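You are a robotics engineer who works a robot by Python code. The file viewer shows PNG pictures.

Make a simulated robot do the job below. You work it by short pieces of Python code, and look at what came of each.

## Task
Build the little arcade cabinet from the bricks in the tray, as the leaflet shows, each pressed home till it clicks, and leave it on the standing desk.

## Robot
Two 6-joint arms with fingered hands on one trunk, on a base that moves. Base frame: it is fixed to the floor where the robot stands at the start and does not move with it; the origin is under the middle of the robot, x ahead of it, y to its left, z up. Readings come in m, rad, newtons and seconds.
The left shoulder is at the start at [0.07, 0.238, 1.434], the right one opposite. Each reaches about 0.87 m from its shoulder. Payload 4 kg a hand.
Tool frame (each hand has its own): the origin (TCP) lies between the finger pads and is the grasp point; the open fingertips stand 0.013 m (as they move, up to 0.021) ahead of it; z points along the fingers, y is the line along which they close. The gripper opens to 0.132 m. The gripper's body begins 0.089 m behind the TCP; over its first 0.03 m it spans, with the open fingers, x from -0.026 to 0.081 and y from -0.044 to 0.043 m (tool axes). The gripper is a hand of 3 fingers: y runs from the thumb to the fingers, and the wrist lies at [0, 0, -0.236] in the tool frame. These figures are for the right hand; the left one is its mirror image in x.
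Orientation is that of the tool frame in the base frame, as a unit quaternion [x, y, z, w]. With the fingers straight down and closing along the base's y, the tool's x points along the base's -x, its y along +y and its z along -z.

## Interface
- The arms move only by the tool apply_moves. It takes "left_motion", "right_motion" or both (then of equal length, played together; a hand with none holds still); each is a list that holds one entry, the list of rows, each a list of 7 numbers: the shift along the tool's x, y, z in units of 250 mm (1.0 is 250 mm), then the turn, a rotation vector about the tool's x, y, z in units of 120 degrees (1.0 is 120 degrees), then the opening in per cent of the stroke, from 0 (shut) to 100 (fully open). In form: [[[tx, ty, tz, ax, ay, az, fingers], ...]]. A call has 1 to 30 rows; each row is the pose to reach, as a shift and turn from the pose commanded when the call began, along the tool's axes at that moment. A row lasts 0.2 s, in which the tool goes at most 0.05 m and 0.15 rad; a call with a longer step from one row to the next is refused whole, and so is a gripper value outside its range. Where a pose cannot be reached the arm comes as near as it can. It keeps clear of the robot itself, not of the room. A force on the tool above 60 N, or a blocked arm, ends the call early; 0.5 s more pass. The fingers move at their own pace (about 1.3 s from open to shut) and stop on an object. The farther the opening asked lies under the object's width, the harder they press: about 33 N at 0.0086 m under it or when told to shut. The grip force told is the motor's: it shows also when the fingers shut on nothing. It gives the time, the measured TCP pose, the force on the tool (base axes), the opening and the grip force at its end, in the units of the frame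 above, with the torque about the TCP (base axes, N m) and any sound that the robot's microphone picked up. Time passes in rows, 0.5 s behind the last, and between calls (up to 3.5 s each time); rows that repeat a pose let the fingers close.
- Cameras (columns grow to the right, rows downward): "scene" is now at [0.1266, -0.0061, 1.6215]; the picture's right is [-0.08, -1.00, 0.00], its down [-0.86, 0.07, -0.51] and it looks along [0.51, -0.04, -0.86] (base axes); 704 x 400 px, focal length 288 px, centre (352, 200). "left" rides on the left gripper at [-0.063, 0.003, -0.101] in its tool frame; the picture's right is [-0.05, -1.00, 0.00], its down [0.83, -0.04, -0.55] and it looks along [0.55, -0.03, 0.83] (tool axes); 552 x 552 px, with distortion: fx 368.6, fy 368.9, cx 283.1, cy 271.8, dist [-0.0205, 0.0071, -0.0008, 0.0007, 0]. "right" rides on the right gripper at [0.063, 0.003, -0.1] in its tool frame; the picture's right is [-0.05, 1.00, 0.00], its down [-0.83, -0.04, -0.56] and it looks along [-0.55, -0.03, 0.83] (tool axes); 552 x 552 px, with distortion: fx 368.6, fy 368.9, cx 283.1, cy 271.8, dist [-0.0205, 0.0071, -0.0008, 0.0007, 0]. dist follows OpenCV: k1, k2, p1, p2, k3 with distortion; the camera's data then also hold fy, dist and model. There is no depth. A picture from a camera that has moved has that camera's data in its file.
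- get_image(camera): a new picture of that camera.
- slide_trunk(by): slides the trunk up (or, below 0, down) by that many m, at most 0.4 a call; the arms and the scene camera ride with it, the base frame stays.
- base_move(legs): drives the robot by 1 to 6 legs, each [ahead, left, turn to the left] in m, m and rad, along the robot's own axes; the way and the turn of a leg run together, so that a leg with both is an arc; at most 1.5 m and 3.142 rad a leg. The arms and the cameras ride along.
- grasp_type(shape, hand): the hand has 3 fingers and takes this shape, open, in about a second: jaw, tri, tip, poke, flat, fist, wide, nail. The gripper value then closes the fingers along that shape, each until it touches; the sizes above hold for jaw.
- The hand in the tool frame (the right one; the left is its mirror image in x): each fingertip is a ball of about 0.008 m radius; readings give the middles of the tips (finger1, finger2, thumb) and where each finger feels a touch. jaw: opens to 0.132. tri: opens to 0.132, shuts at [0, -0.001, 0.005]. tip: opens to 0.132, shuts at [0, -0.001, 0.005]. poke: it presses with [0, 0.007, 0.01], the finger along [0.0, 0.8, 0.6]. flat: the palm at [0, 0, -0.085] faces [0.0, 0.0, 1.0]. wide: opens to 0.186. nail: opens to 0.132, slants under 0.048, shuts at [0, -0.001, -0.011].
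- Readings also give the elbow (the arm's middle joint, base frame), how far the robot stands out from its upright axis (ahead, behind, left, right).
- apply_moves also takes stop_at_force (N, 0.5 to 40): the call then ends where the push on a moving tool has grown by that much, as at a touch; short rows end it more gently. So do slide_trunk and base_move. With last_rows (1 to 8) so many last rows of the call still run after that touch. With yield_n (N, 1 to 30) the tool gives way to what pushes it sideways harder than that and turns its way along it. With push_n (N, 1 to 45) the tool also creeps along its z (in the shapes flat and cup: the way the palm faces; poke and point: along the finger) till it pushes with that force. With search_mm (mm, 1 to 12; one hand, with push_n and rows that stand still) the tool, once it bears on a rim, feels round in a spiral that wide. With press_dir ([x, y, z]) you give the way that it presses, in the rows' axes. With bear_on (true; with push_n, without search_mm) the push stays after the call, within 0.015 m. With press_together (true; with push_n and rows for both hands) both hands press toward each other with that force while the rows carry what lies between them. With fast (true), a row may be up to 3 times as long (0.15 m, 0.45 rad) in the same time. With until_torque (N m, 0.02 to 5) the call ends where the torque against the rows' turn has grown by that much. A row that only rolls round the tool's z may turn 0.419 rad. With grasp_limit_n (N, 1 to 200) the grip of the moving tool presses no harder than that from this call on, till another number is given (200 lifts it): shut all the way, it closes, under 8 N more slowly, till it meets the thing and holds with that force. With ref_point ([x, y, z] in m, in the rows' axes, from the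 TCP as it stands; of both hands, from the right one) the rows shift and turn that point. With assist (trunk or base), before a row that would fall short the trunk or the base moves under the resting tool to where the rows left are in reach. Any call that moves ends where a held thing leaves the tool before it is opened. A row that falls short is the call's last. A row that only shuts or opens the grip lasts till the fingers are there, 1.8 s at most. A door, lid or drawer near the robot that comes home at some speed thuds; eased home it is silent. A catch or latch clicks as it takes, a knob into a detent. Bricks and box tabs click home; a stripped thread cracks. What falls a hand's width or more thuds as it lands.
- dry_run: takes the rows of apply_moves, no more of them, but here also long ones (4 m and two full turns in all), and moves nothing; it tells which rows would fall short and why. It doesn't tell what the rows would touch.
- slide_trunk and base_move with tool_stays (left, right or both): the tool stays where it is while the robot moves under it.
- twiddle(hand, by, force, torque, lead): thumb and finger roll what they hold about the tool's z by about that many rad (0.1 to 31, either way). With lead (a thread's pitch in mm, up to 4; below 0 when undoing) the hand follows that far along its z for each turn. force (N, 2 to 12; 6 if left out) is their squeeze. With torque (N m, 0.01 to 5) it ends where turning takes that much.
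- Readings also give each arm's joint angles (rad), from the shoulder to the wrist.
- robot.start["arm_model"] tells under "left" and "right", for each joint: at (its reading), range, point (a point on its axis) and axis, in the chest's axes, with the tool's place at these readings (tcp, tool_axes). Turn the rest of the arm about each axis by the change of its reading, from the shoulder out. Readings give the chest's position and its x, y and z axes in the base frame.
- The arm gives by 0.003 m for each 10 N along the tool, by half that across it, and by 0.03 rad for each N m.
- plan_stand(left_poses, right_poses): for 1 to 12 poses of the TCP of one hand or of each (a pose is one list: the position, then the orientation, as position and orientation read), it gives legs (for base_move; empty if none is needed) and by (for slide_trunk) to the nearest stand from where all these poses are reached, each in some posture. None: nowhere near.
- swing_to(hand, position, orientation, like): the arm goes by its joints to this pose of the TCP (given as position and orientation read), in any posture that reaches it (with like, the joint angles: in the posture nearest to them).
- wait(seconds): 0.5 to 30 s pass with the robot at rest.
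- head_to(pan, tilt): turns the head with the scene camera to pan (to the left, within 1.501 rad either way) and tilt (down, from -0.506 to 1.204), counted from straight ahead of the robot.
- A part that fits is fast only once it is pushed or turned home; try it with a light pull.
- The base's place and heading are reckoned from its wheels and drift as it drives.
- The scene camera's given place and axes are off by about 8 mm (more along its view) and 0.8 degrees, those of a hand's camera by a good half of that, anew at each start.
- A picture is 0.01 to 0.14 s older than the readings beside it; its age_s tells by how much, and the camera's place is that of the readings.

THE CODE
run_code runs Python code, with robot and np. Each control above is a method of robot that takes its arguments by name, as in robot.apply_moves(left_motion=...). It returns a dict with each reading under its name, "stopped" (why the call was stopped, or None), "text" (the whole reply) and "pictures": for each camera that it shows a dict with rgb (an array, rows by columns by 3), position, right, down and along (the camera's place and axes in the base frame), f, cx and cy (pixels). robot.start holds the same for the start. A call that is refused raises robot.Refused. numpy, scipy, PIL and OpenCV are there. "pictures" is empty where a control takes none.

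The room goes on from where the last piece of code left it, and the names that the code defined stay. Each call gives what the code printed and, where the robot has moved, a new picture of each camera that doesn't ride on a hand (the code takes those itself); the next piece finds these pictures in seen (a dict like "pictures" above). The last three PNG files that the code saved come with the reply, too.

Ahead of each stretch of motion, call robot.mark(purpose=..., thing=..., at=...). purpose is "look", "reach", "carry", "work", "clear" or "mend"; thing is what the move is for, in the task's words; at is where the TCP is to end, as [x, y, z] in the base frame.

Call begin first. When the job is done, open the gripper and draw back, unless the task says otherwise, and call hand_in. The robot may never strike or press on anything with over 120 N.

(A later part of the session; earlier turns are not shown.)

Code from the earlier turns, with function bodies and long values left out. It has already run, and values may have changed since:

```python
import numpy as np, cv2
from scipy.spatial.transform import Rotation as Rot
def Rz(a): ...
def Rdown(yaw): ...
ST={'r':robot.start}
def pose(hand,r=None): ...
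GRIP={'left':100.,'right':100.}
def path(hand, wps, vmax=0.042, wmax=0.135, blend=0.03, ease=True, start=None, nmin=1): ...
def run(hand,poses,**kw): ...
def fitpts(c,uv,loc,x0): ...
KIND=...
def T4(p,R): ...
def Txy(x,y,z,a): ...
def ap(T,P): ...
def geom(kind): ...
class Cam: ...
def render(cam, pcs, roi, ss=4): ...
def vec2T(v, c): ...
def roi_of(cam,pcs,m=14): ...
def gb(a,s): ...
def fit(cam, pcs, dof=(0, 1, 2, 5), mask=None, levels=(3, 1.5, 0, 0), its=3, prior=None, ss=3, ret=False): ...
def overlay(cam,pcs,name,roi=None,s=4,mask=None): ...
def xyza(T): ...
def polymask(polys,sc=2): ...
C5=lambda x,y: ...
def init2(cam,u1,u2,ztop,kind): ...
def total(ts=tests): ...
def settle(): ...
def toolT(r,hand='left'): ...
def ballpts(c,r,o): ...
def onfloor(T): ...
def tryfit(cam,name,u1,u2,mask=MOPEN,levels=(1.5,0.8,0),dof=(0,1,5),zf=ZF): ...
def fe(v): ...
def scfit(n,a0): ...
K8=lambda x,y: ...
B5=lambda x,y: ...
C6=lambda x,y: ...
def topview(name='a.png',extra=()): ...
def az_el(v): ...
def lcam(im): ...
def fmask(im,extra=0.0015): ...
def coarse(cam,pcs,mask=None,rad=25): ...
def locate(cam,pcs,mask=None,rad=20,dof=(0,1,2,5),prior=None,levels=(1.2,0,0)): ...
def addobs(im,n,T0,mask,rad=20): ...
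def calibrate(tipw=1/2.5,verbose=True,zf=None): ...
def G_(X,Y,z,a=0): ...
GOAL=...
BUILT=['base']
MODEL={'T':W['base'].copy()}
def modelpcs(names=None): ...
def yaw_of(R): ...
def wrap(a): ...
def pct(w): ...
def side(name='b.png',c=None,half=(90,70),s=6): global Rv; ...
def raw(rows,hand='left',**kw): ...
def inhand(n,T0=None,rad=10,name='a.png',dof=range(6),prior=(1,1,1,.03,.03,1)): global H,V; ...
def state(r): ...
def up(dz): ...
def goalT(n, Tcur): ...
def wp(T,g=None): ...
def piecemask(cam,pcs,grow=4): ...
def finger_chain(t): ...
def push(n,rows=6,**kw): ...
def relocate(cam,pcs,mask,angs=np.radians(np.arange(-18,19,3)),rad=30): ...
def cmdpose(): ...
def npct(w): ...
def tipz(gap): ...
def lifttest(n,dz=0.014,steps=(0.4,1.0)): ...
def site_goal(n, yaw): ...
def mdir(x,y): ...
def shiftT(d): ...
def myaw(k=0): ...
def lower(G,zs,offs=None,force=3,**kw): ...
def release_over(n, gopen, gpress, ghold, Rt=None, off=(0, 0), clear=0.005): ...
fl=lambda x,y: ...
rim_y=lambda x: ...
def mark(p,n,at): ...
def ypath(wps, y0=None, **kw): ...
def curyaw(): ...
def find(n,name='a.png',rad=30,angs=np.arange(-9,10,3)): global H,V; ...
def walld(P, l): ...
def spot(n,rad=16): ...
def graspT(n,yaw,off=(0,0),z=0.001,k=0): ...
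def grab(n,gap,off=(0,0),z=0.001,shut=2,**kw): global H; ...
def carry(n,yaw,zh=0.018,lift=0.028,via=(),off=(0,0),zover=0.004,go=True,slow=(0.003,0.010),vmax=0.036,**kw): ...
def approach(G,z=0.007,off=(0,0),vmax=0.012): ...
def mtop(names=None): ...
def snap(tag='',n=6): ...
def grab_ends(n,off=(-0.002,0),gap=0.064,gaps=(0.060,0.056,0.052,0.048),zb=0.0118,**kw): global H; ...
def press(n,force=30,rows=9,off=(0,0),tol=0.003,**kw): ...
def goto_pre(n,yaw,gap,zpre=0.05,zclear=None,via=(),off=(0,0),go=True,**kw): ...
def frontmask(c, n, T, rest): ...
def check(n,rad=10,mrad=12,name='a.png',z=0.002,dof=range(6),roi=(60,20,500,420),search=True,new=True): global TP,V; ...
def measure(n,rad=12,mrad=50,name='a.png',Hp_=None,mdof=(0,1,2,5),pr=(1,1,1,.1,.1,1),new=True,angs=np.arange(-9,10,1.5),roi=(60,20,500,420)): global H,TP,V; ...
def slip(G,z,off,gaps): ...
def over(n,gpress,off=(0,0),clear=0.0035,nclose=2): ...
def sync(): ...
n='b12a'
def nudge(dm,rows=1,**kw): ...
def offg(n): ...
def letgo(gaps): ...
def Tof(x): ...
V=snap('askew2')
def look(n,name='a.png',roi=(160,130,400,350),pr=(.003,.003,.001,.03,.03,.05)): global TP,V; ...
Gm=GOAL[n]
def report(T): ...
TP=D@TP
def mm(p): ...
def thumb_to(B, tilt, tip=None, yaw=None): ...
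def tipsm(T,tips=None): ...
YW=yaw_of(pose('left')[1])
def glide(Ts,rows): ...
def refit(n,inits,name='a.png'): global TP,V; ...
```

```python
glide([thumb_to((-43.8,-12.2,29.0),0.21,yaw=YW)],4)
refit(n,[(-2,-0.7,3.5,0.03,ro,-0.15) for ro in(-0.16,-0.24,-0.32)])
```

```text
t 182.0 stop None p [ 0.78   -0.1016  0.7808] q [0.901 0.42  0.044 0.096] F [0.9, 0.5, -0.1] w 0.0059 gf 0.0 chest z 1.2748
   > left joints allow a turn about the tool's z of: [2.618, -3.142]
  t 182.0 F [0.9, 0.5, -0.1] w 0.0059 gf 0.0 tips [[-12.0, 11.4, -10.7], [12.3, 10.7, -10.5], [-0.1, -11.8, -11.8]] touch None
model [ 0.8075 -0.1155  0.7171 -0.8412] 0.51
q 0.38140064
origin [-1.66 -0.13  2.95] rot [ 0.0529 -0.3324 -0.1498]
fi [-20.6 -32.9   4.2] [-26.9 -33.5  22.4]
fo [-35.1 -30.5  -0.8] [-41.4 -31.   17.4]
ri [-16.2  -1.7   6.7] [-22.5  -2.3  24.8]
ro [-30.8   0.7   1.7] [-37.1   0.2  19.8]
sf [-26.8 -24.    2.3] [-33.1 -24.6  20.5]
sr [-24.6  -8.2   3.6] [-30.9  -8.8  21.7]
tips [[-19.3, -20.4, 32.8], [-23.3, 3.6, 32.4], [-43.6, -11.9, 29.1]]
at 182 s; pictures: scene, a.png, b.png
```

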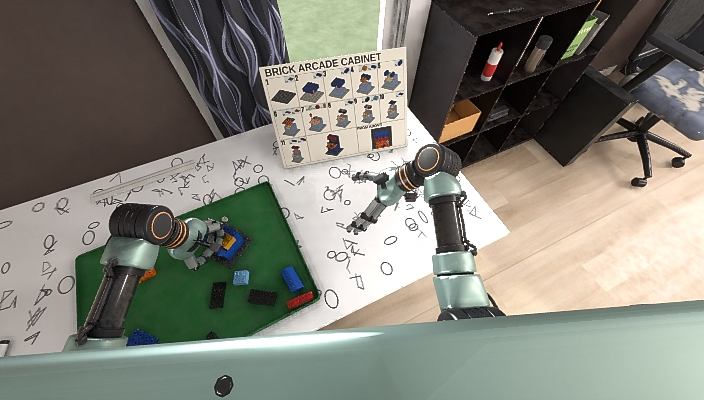

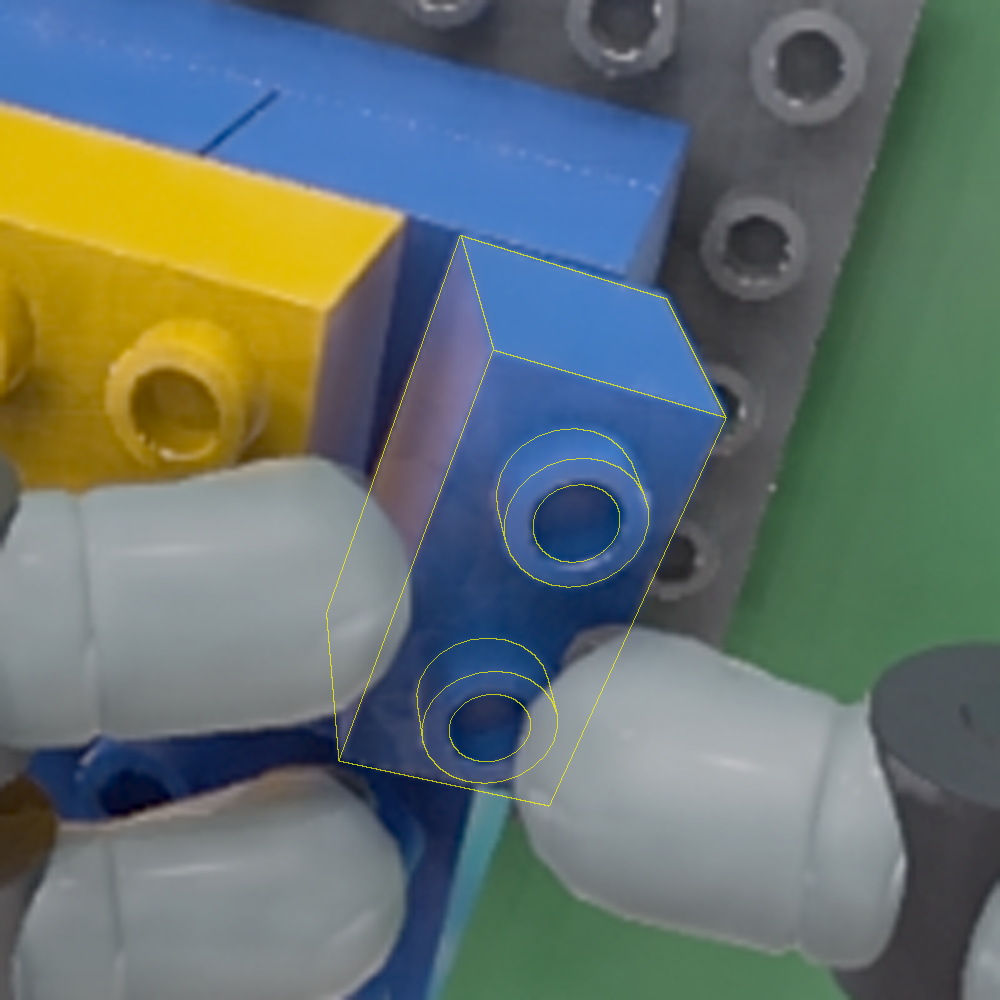

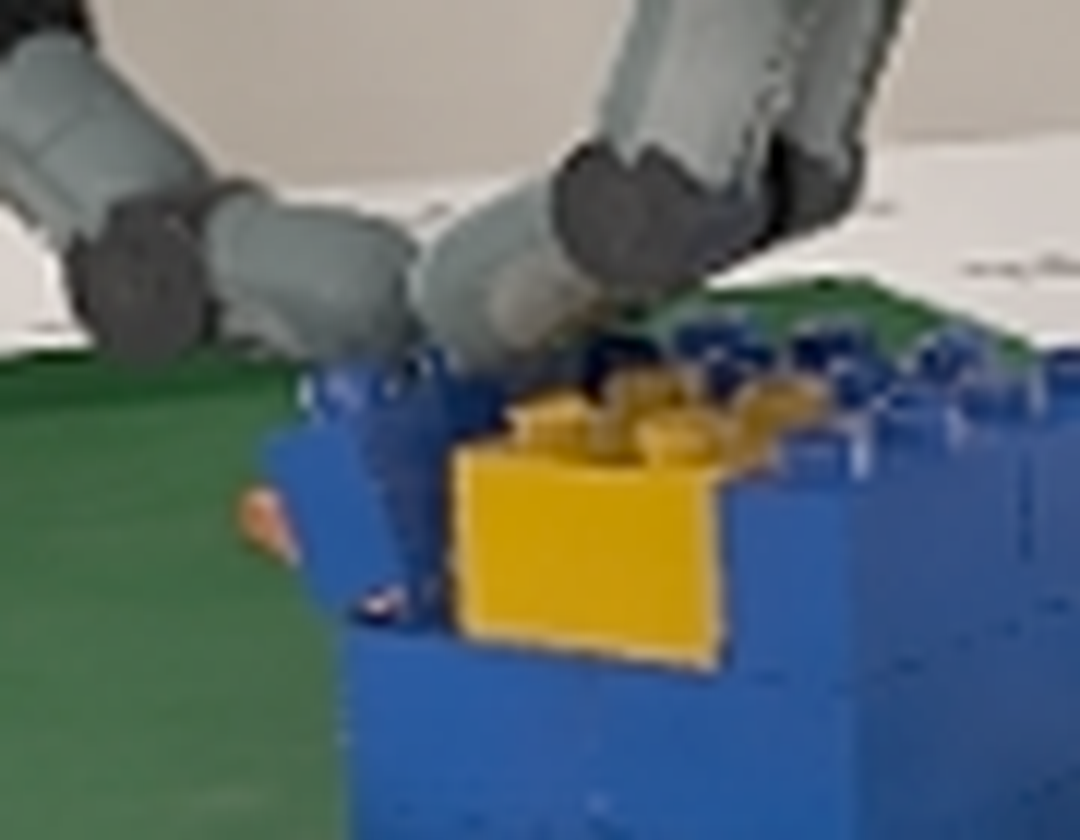

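```python
glide([thumb_to((-46.5,-12.2,27.2),0.28,yaw=YW)],4)
refit(n,[(-1.7,-0.3,3.0,0.05,ro,-0.15) for ro in(-0.33,-0.42,-0.5)])
```

```text
t 183.1 stop None p [ 0.7781 -0.1005  0.7789] q [0.897 0.418 0.061 0.13 ] F [0.3, 0.0, 0.4] w 0.0059 gf 0.0 chest z 1.2748
   > left joints allow a turn about the tool's z of: [2.793, -3.142]
  t 183.1 F [0.3, 0.0, 0.4] w 0.0059 gf 0.0 tips [[-12.0, 11.4, -10.7], [12.3, 10.7, -10.5], [-0.1, -11.8, -11.8]] touch None
model [ 0.8062 -0.1147  0.7159 -0.838 ] 0.5
q 0.3866207
origin [-1.76  0.02  3.09] rot [ 0.0605 -0.4387 -0.1114]
fi [-20.2 -32.6   5.1] [-28.4 -33.3  22.4]
fo [-34.3 -30.7  -1.5] [-42.5 -31.4  15.9]
ri [-17.3  -1.2   7.7] [-25.4  -1.9  25. ]
ro [-31.3   0.6   1.1] [-39.5  -0.   18.5]
sf [-26.5 -23.9   2.4] [-34.7 -24.6  19.8]
sr [-25.   -8.    3.8] [-33.2  -8.7  21.1]
tips [[-22.3, -21.2, 32.2], [-26.3, 2.7, 31.8], [-46.3, -12.6, 26.7]]
at 183 s; pictures: scene, a.png, b.png
```

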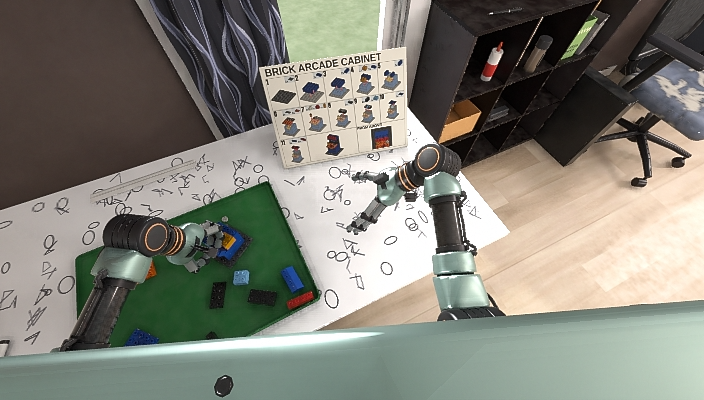

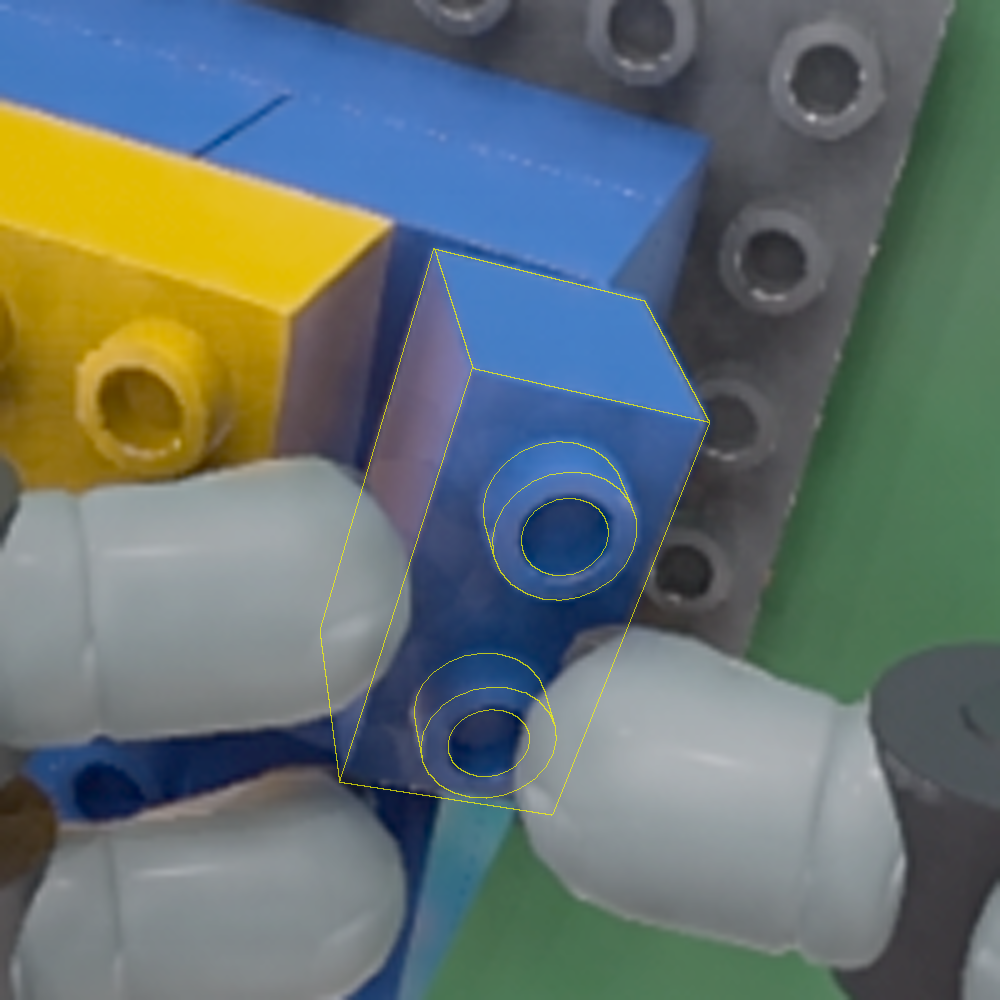

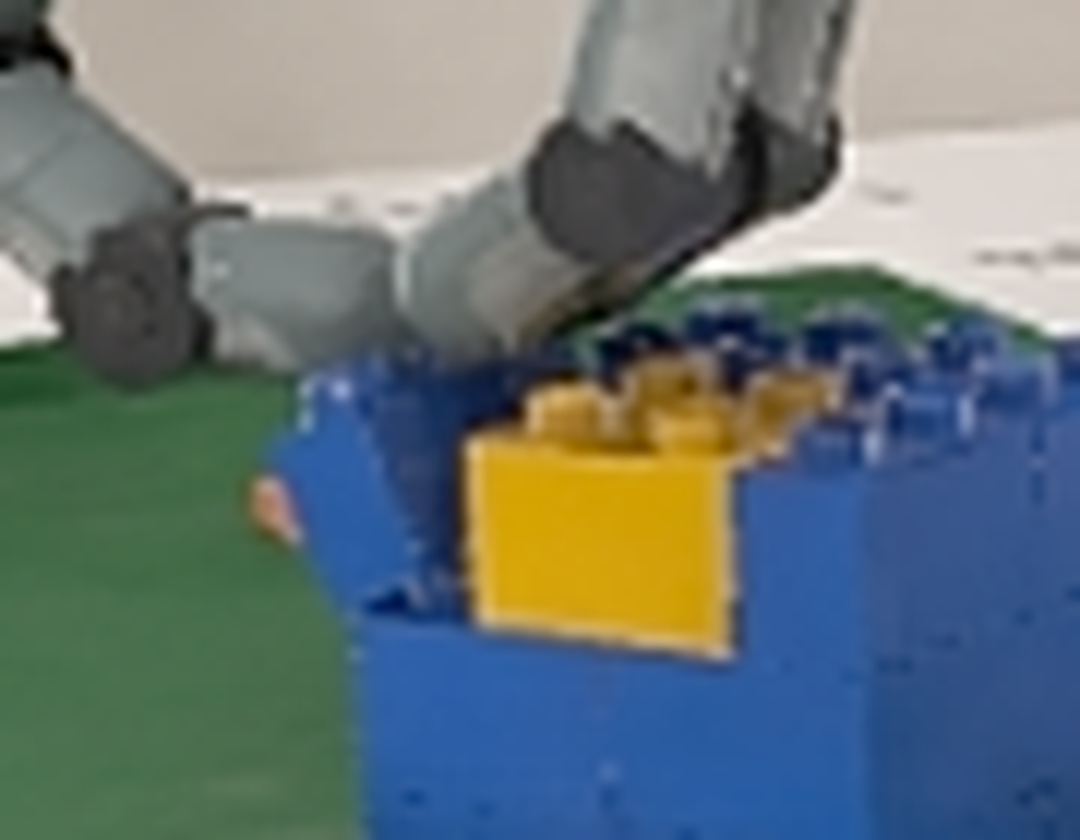

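```python
Y0=myaw(-1)
steps=[((-45.4,-12.8,26.7),7.0,0.0),((-45.2,-13.2,26.6),10.2,0.1),((-45.2,-13.2,26.6),10.2,0.1),((-44.9,-13.9,26.4),13.4,0.3),((-44.9,-14.2,26.4),13.4,0.4),((-44.6,-15.0,26.1),16.6,0.6),((-44.3,-15.7,25.9),16.6,0.8),((-43.9,-16.3,25.7),16.6,1.0)]
ps=[]
for B,gp,u in steps:
    tip=np.array([-0.0001,-0.0118-(gp-7)/2000,-0.0118]);T=thumb_to(B,0.28,tip=tip,yaw=YW+wrap(Y0-YW)*u)
    ps.append(wp(T,pct(gp/1000)));print(tipsm(T,[[-.012,0.011+(gp-7)/2000,-.0107],[.012,0.011+(gp-7)/2000,-.0107],tip]))
r=run('left',ps);state(r)
refit(n,[(-1.7,-0.3,3.0,0.04,ro,ya) for ro in(-0.2,-0.3,-0.4) for ya in(-0.05,-0.12)])
```

```text
[[-21.7, -21.5, 31.9], [-25.1, 2.3, 31.9], [-45.4, -12.8, 26.7]]
[[-18.6, -21.8, 32.7], [-21.6, 2.0, 32.7], [-45.2, -13.2, 26.6]]
[[-18.6, -21.8, 32.7], [-21.6, 2.0, 32.7], [-45.2, -13.2, 26.6]]
[[-15.5, -23.0, 33.4], [-17.9, 0.9, 33.4], [-44.9, -13.9, 26.4]]
[[-15.6, -23.7, 33.4], [-17.7, 0.2, 33.4], [-44.9, -14.2, 26.4]]
[[-12.5, -25.1, 34.0], [-13.9, -1.2, 34.0], [-44.6, -15.0, 26.1]]
[[-12.5, -26.7, 33.8], [-13.2, -2.7, 33.8], [-44.3, -15.7, 25.9]]
[[-12.5, -28.2, 33.6], [-12.5, -4.2, 33.6], [-43.9, -16.3, 25.7]]
t 185.1 stop None p [ 0.7802 -0.1092  0.7791] q [0.925 0.356 0.052 0.126] F [-1.0, -1.5, -0.3] w 0.0157 gf 0.1 chest z 1.2748
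   > left joints allow a turn about the tool's z of: [2.618, -3.316]
  t 185.1 F [-1.0, -1.5, -0.3] w 0.0157 gf 0.1 tips [[-12.6, 17.3, -10.5], [12.2, 16.3, -11.5], [0.3, -16.7, -12.1]] touch None
model [ 0.8074 -0.1154  0.717  -0.8416] 0.5
q 0.48630118
origin [-0.34  0.48  2.04] rot [ 0.0032 -0.3544 -0.0118]
fi [-17.2 -31.4   4.7] [-23.9 -31.4  22.7]
fo [-31.8 -31.2  -0.7] [-38.5 -31.2  17.3]
ri [-16.8   0.2   4.8] [-23.5   0.2  22.8]
ro [-31.5   0.4  -0.6] [-38.1   0.4  17.4]
sf [-24.4 -23.5   2. ] [-31.1 -23.5  20. ]
sr [-24.3  -7.5   2.1] [-30.9  -7.5  20.1]
tips [[-10.5, -28.2, 33.2], [-11.8, -3.4, 34.0], [-43.7, -15.4, 25.7]]
at 185 s; pictures: scene, a.png, b.png
```

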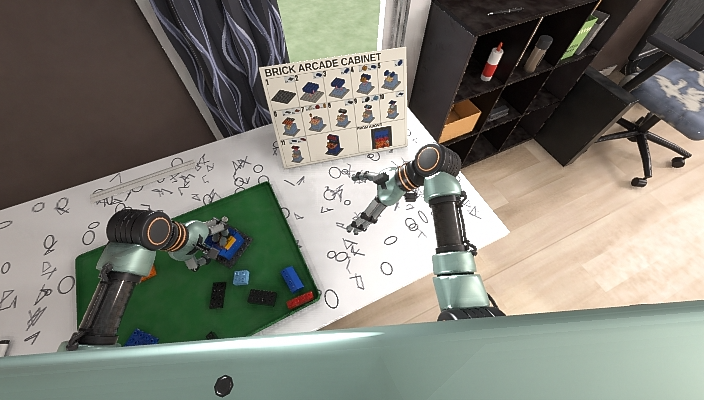

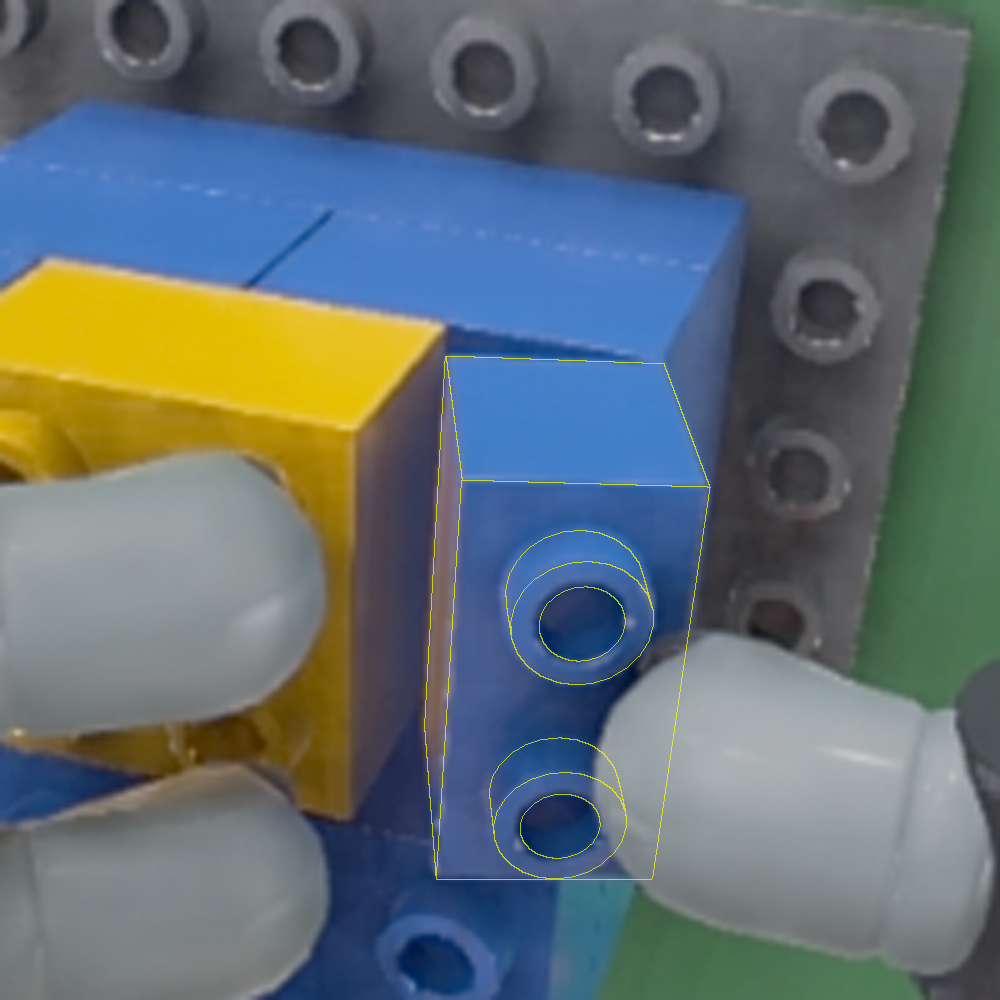

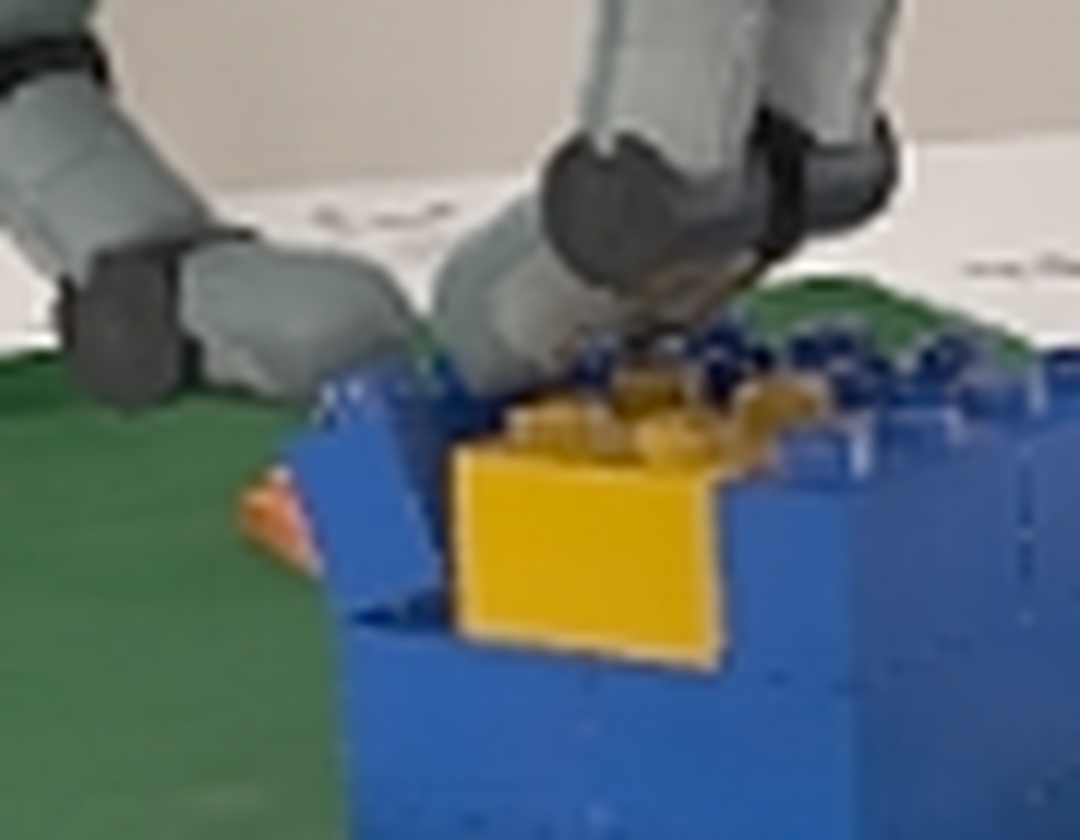

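```python
tip=np.array(ST['r']['left_fingertips'][2]);Ts=[]
for N,tl in (((-32.8,22.8),0.17),((-29.8,25.0),0.04)):
    B=(N[0]-(6*np.cos(tl)+7.7*np.sin(tl)),-15.9,N[1]+7.7*np.cos(tl)-6*np.sin(tl))
    Ts.append(thumb_to(B,tl,yaw=Y0));print(tipsm(Ts[-1]))
glide(Ts,6)
refit(n,[(0,0.3,3.2,0,ro,0) for ro in(0,-0.1,-0.2)])
```

```text
[[-6.2, -28.7, 33.5], [-7.4, -3.9, 34.4], [-40.0, -15.9, 29.4]]
[[-2.0, -28.7, 32.2], [-3.1, -3.9, 33.2], [-36.1, -15.9, 32.5]]
t 186.7 stop None p [ 0.7817 -0.1135  0.7828] q [0.933 0.359 0.008 0.019] F [-0.2, 0.1, -0.3] w 0.0158 gf 0.0 chest z 1.2742
   > left joints allow a turn about the tool's z of: [2.443, -3.316]
  t 186.7 F [-0.2, 0.1, -0.3] w 0.0158 gf 0.0 tips [[-12.6, 17.3, -10.5], [12.2, 16.3, -11.5], [0.1, -18.6, -11.4]] touch None
model [ 0.807  -0.118   0.7168 -0.83  ] 0.53
q 0.24987686
origin [-0.01  0.36  1.93] rot [ 0.0034 -0.2366 -0.0001]
fi [-16.4 -31.4   3.7] [-20.9 -31.5  22.4]
fo [-31.6 -31.4   0. ] [-36.1 -31.5  18.7]
ri [-16.4   0.2   3.8] [-20.9   0.1  22.5]
ro [-31.6   0.2   0.2] [-36.1   0.1  18.8]
sf [-24.  -23.6   1.9] [-28.5 -23.7  20.6]
sr [-24.   -7.6   2. ] [-28.5  -7.7  20.6]
tips [[-4.4, -28.4, 32.8], [-5.3, -3.6, 33.8], [-40.2, -15.5, 32.3]]
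at 187 s; pictures: scene, a.png, b.png
```

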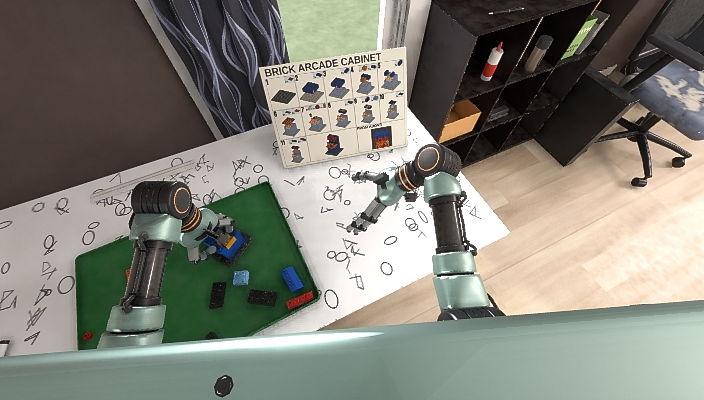

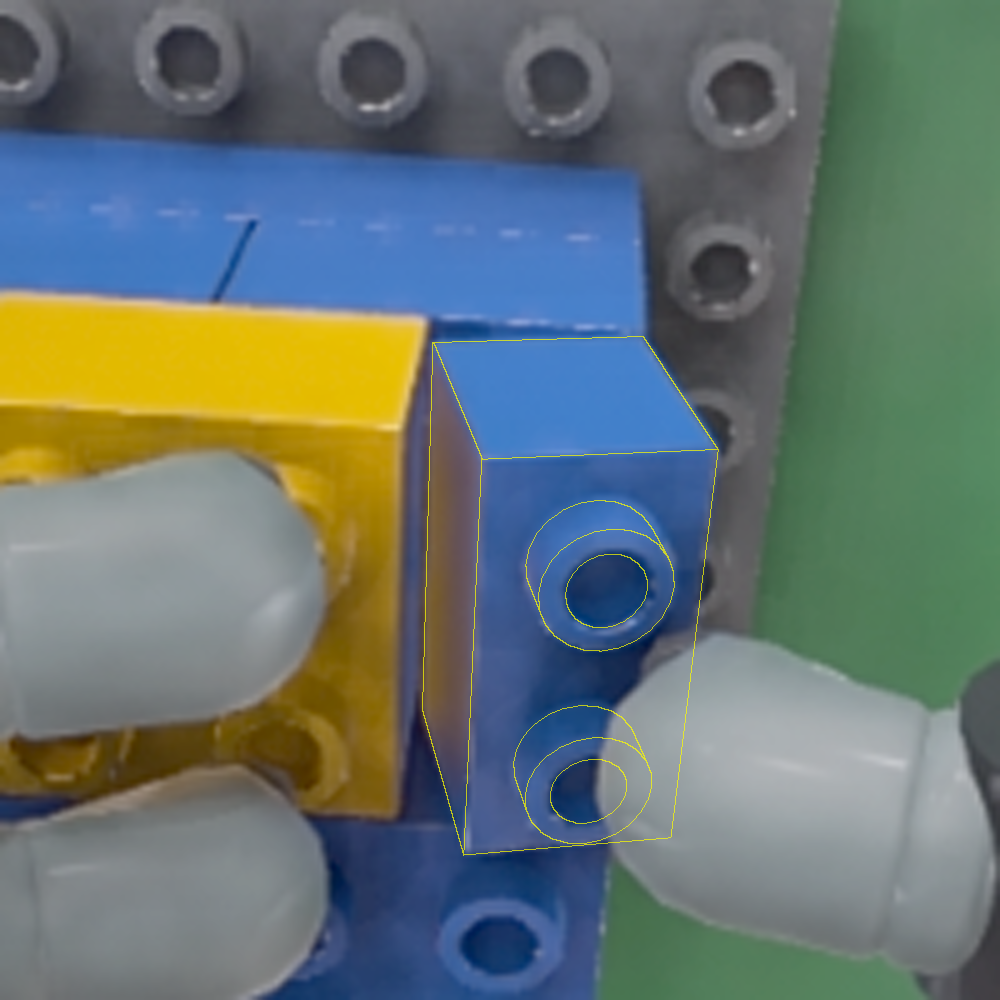

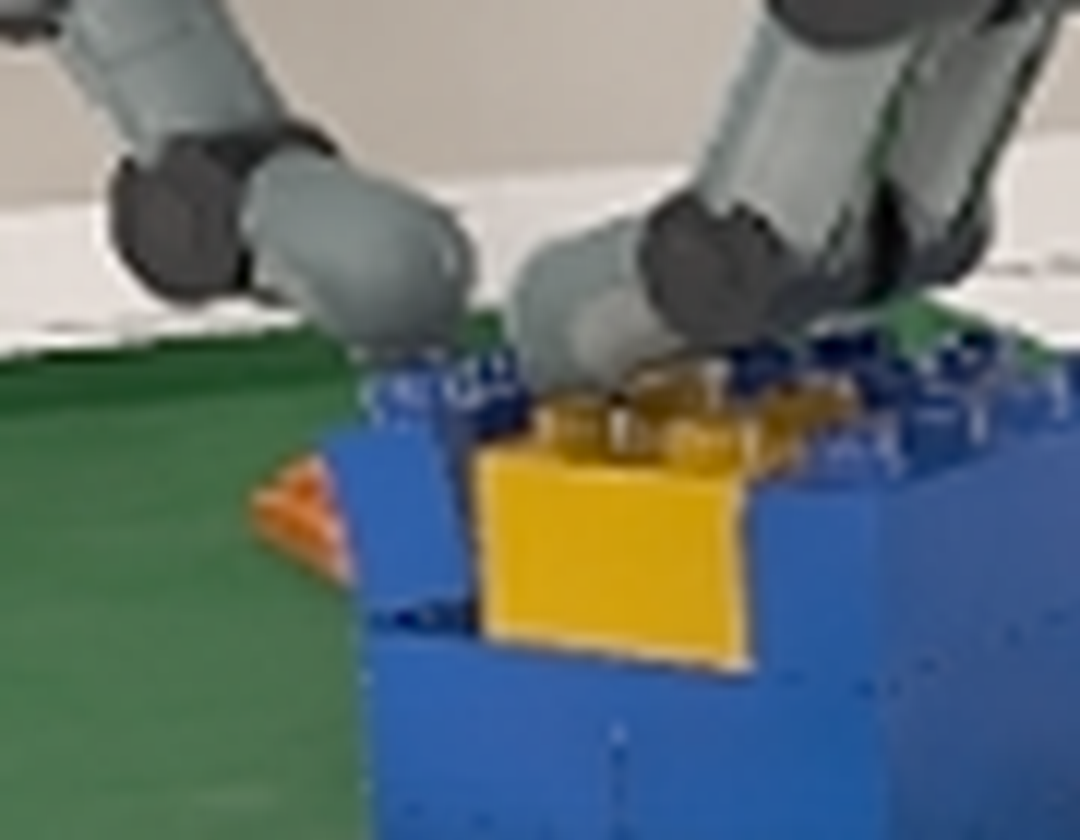

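```python
p0,R0_=pose('left');Y0=myaw(-1);Rt=Rdown(Y0);g=GRIP['left']
def line_at(X,z,Y=-16): # TCP that puts the shut nails' edge there
    return mm((X,Y,z))-Rt@np.array([0,-0.0017,-0.004])
c1=line_at(-28.0,28.3)
ps=[(p0+[0,0,0.003],R0_,g),(np.array([*(p0[:2]*0.5+c1[:2]*0.5),c1[2]+0.0005]),Rt,pct(0.009)),(c1,Rt,0),(c1,Rt,0)]
print(p0,c1)
r=run('left',ps,grasp_limit_n=5);state(r)
refit(n,[(0,0.3,1.9,0,-0.24,0)])
```

```text
[ 0.7812 -0.113   0.7833] [ 0.7775 -0.1094  0.7859]
t 188.0 stop None p [ 0.7768 -0.1121  0.7834] q [ 0.932  0.363 -0.002  0.003] F [-1.2, -0.5, 0.8] w 0.0001 gf 3.0 chest z 1.2742
   > left joints allow a turn about the tool's z of: [2.443, -3.491]
  t 188.0 F [-1.2, -0.5, 0.8] w 0.0001 gf 3.0 tips [[-11.1, 5.3, -11.3], [11.1, 4.8, -10.9], [-0.1, -8.1, -12.1]] touch None
model [ 0.8083 -0.1171  0.716  -0.8316] 0.53
q 0.2961868
origin [-0.1   0.42  1.78] rot [ 0.0029 -0.2427  0.0054]
fi [-16.4 -31.3   3.6] [-21.1 -31.4  22.3]
fo [-31.6 -31.4  -0.1] [-36.2 -31.5  18.5]
ri [-16.6   0.3   3.7] [-21.2   0.2  22.3]
ro [-31.8   0.2  -0.1] [-36.4   0.1  18.6]
sf [-24.1 -23.6   1.8] [-28.7 -23.7  20.4]
sr [-24.1  -7.6   1.8] [-28.8  -7.7  20.4]
tips [[-21.2, -27.6, 35.1], [-21.7, -5.4, 34.6], [-34.6, -16.7, 35.8]]
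at 188 s; pictures: scene, a.png, b.png
```

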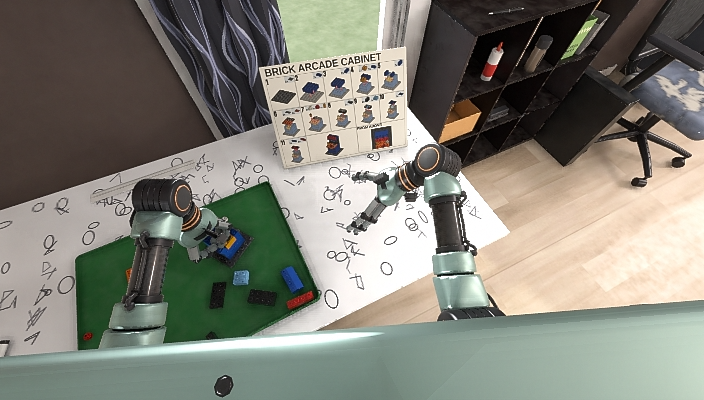

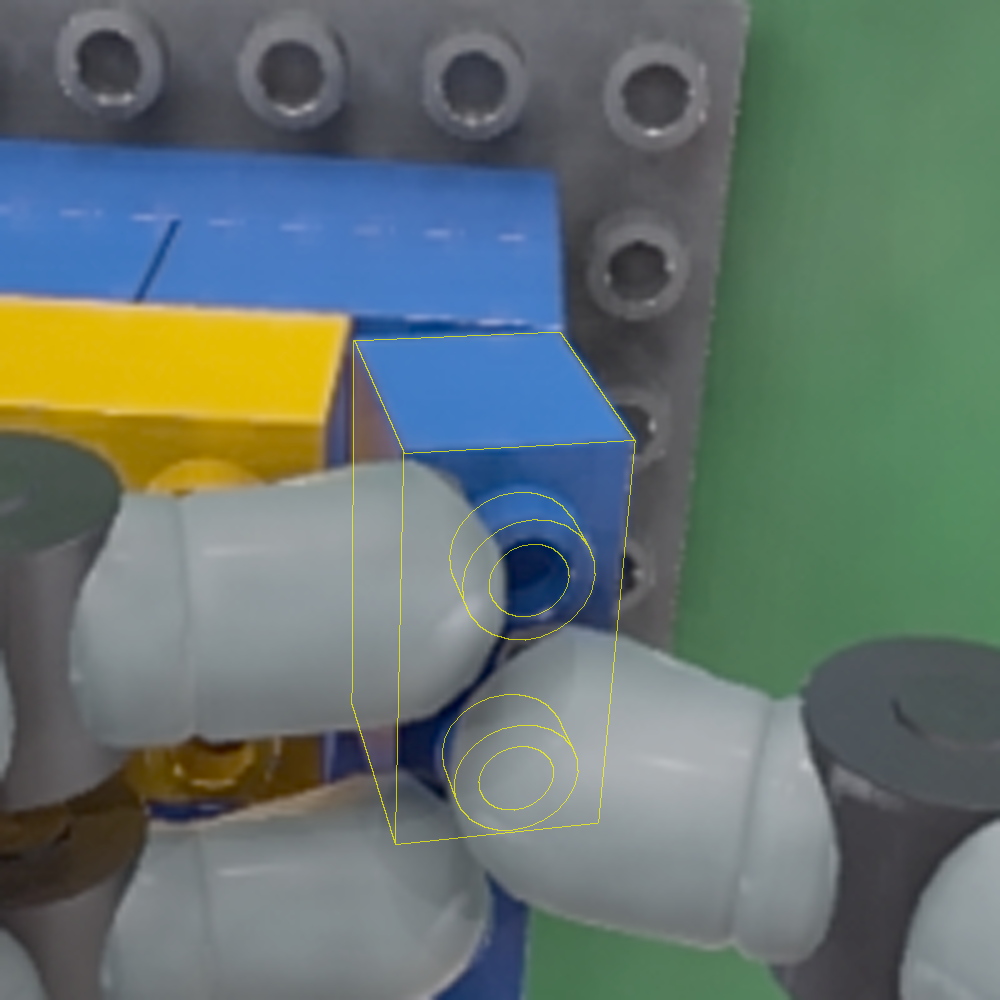

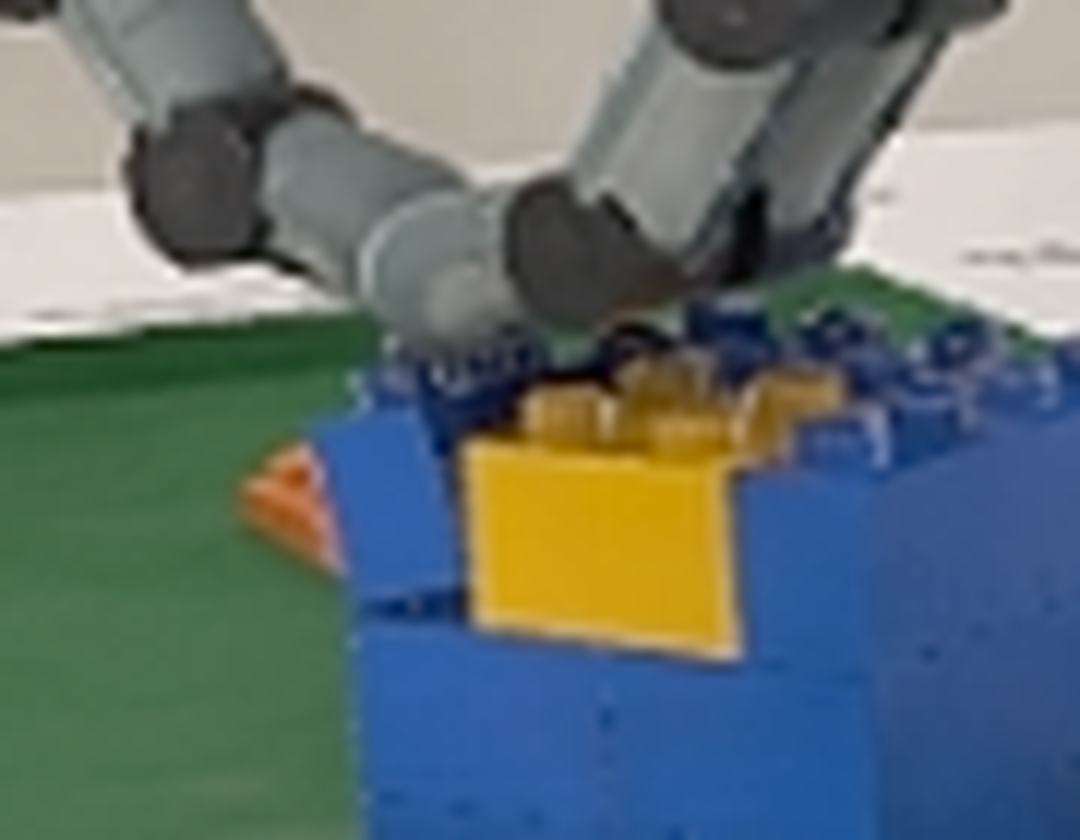

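```python
R=pose('left')[1];d=[float(x) for x in R.T@np.array([0,0,-1.])];e_=R.T@mdir(1,0)
rows=[(*(e_*s),0,0,0,0) for s in (0,0,0.0003,0.0011,0.0022,0.0033,0.0044,0.0052,0.0052,0.0052)]
r=raw(rows,push_n=14,press_dir=d);state(r)
refit(n,[(0,0.3,0,0,0,0),(0,0.3,1,0,-0.12,0)])
```

```text
t 190.3 stop None p [ 0.7816 -0.1154  0.7771] q [0.932 0.362 0.002 0.003] F [-3.4, 1.4, 14.8] w 0.0001 gf 5.1 chest z 1.2748
   > left_mean force: [-1.72, 2.45, 14.12]
   > left_touch: [-, [0.0086, -0.0001, -0.009], [-0.0013, -0.0048, -0.0072]]
   > right_mean force: [-0.08, 0.28, 0.08]
   > left joints allow a turn about the tool's z of: [2.443, -3.491]
   > heard: click
   tips [[-0.0124, 0.0016, -0.0132], [0.0119, 0.0019, -0.0127], [-0.0001, -0.006, -0.0133]]
  t 190.3 F [-3.4, 1.4, 14.8] w 0.0001 gf 5.1 tips [[-12.4, 1.6, -13.2], [11.9, 1.9, -12.7], [-0.1, -6.0, -13.3]] touch [None, [0.0086, -0.0001, -0.009], [-0.0013, -0.0048, -0.0072]]
model [ 0.8085 -0.1171  0.7181 -0.8291] 0.54
q 0.17271686
origin [-0.2   0.03 -0.68] rot [-0.0122  0.0232 -0.0097]
fi [-16.6 -31.8  -0.7] [-16.1 -31.6  18.5]
fo [-32.1 -31.7  -0.3] [-31.7 -31.5  18.9]
ri [-16.3  -0.3  -1.1] [-15.8  -0.   18.1]
ro [-31.8  -0.1  -0.7] [-31.4   0.1  18.5]
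sf [-24.3 -24.   -0.6] [-23.8 -23.7  18.6]
sr [-24.1  -8.   -0.8] [-23.7  -7.7  18.4]
tips [[-19.7, -28.6, 29.6], [-19.3, -4.3, 29.1], [-27.3, -16.3, 29.6]]
at 190 s; pictures: scene, a.png, b.png
```

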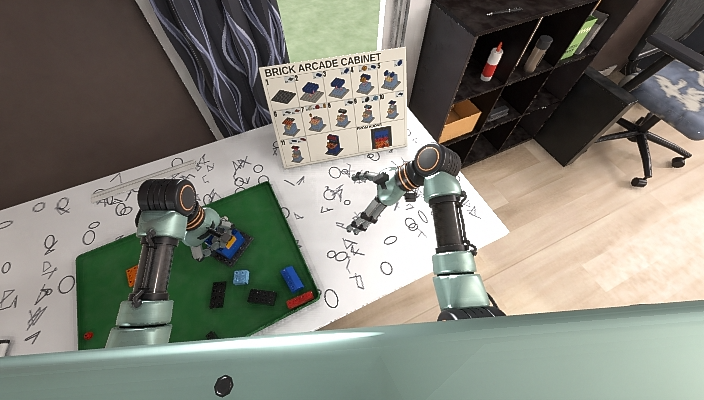

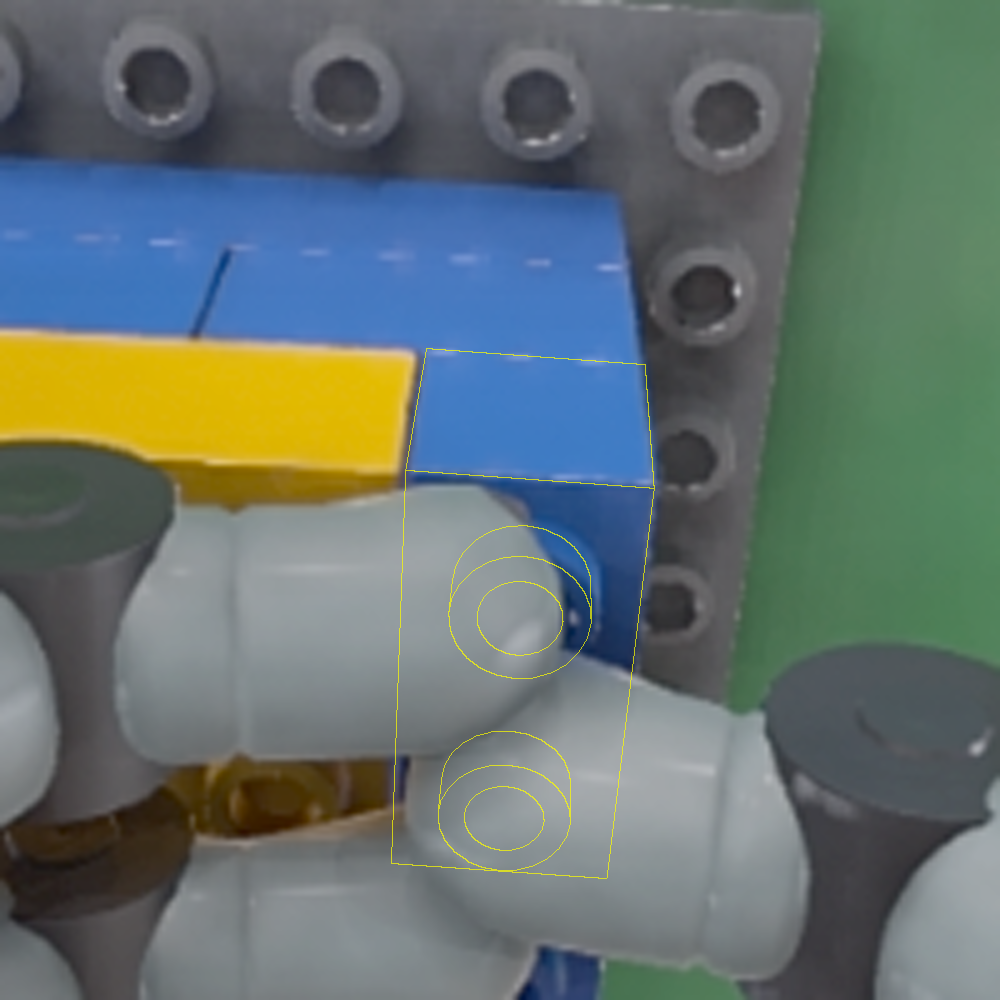

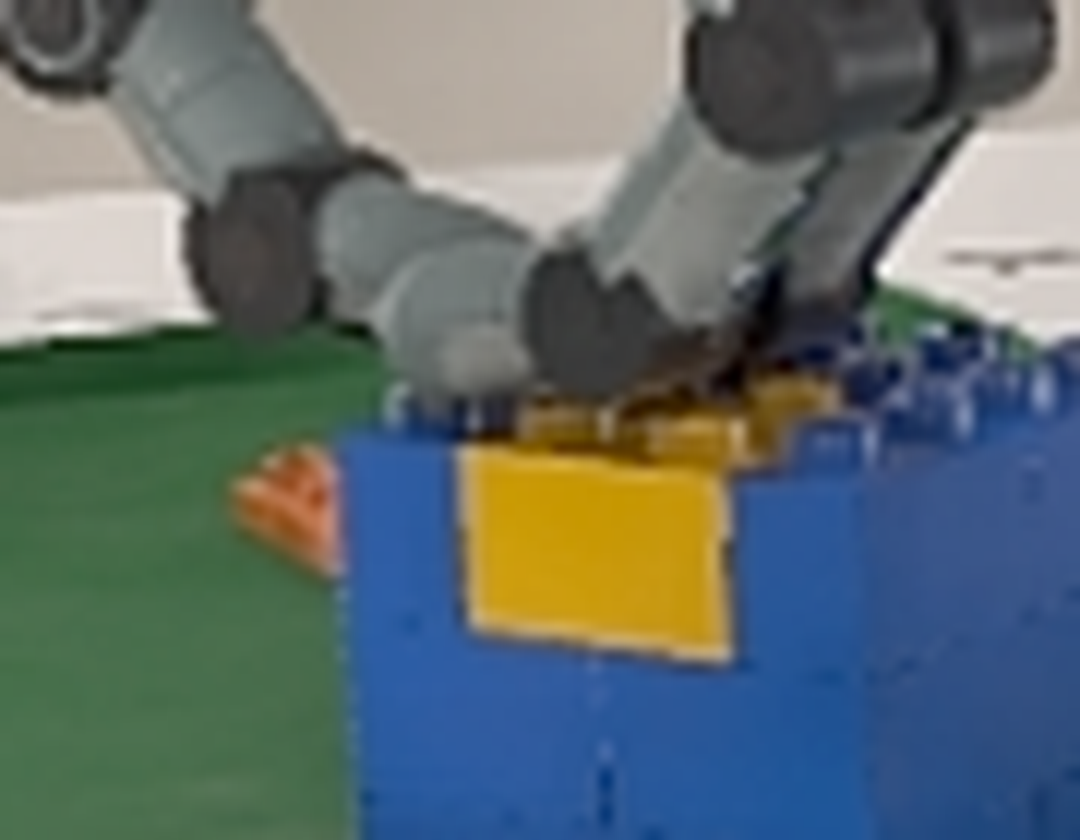

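```python
BUILT.append('b12a');n='op34'
MODEL['T'][2,3]=0.717
r=goto_pre(n,-1.377,0.053,zpre=0.045)
if r['stopped'] is None: find(n)
```

```text
commanded - measured [-0.0008 -0.0021 -0.007 ]
t 193.3 stop None p [0.8069 0.1092 0.7609] q [0.635 0.772 0.001 0.   ] F [0.5, -0.3, 0.7] w 0.052 gf 0.1 chest z 1.2733
   > left joints allow a turn about the tool's z of: [3.316, -2.618]
  t 193.3 F [0.5, -0.3, 0.7] w 0.052 gf 0.1 tips [[-11.2, 33.7, -6.5], [12.5, 33.9, -7.0], [-0.4, -35.9, -7.8]] touch None
op34 [ 0.8064  0.109   0.7175 -1.378 ] was [ 0.8069  0.1081  0.7167 -1.377 ] q 0.75 sig [0.     0.     0.     0.0005]
at 193 s; pictures: scene, a.png
```

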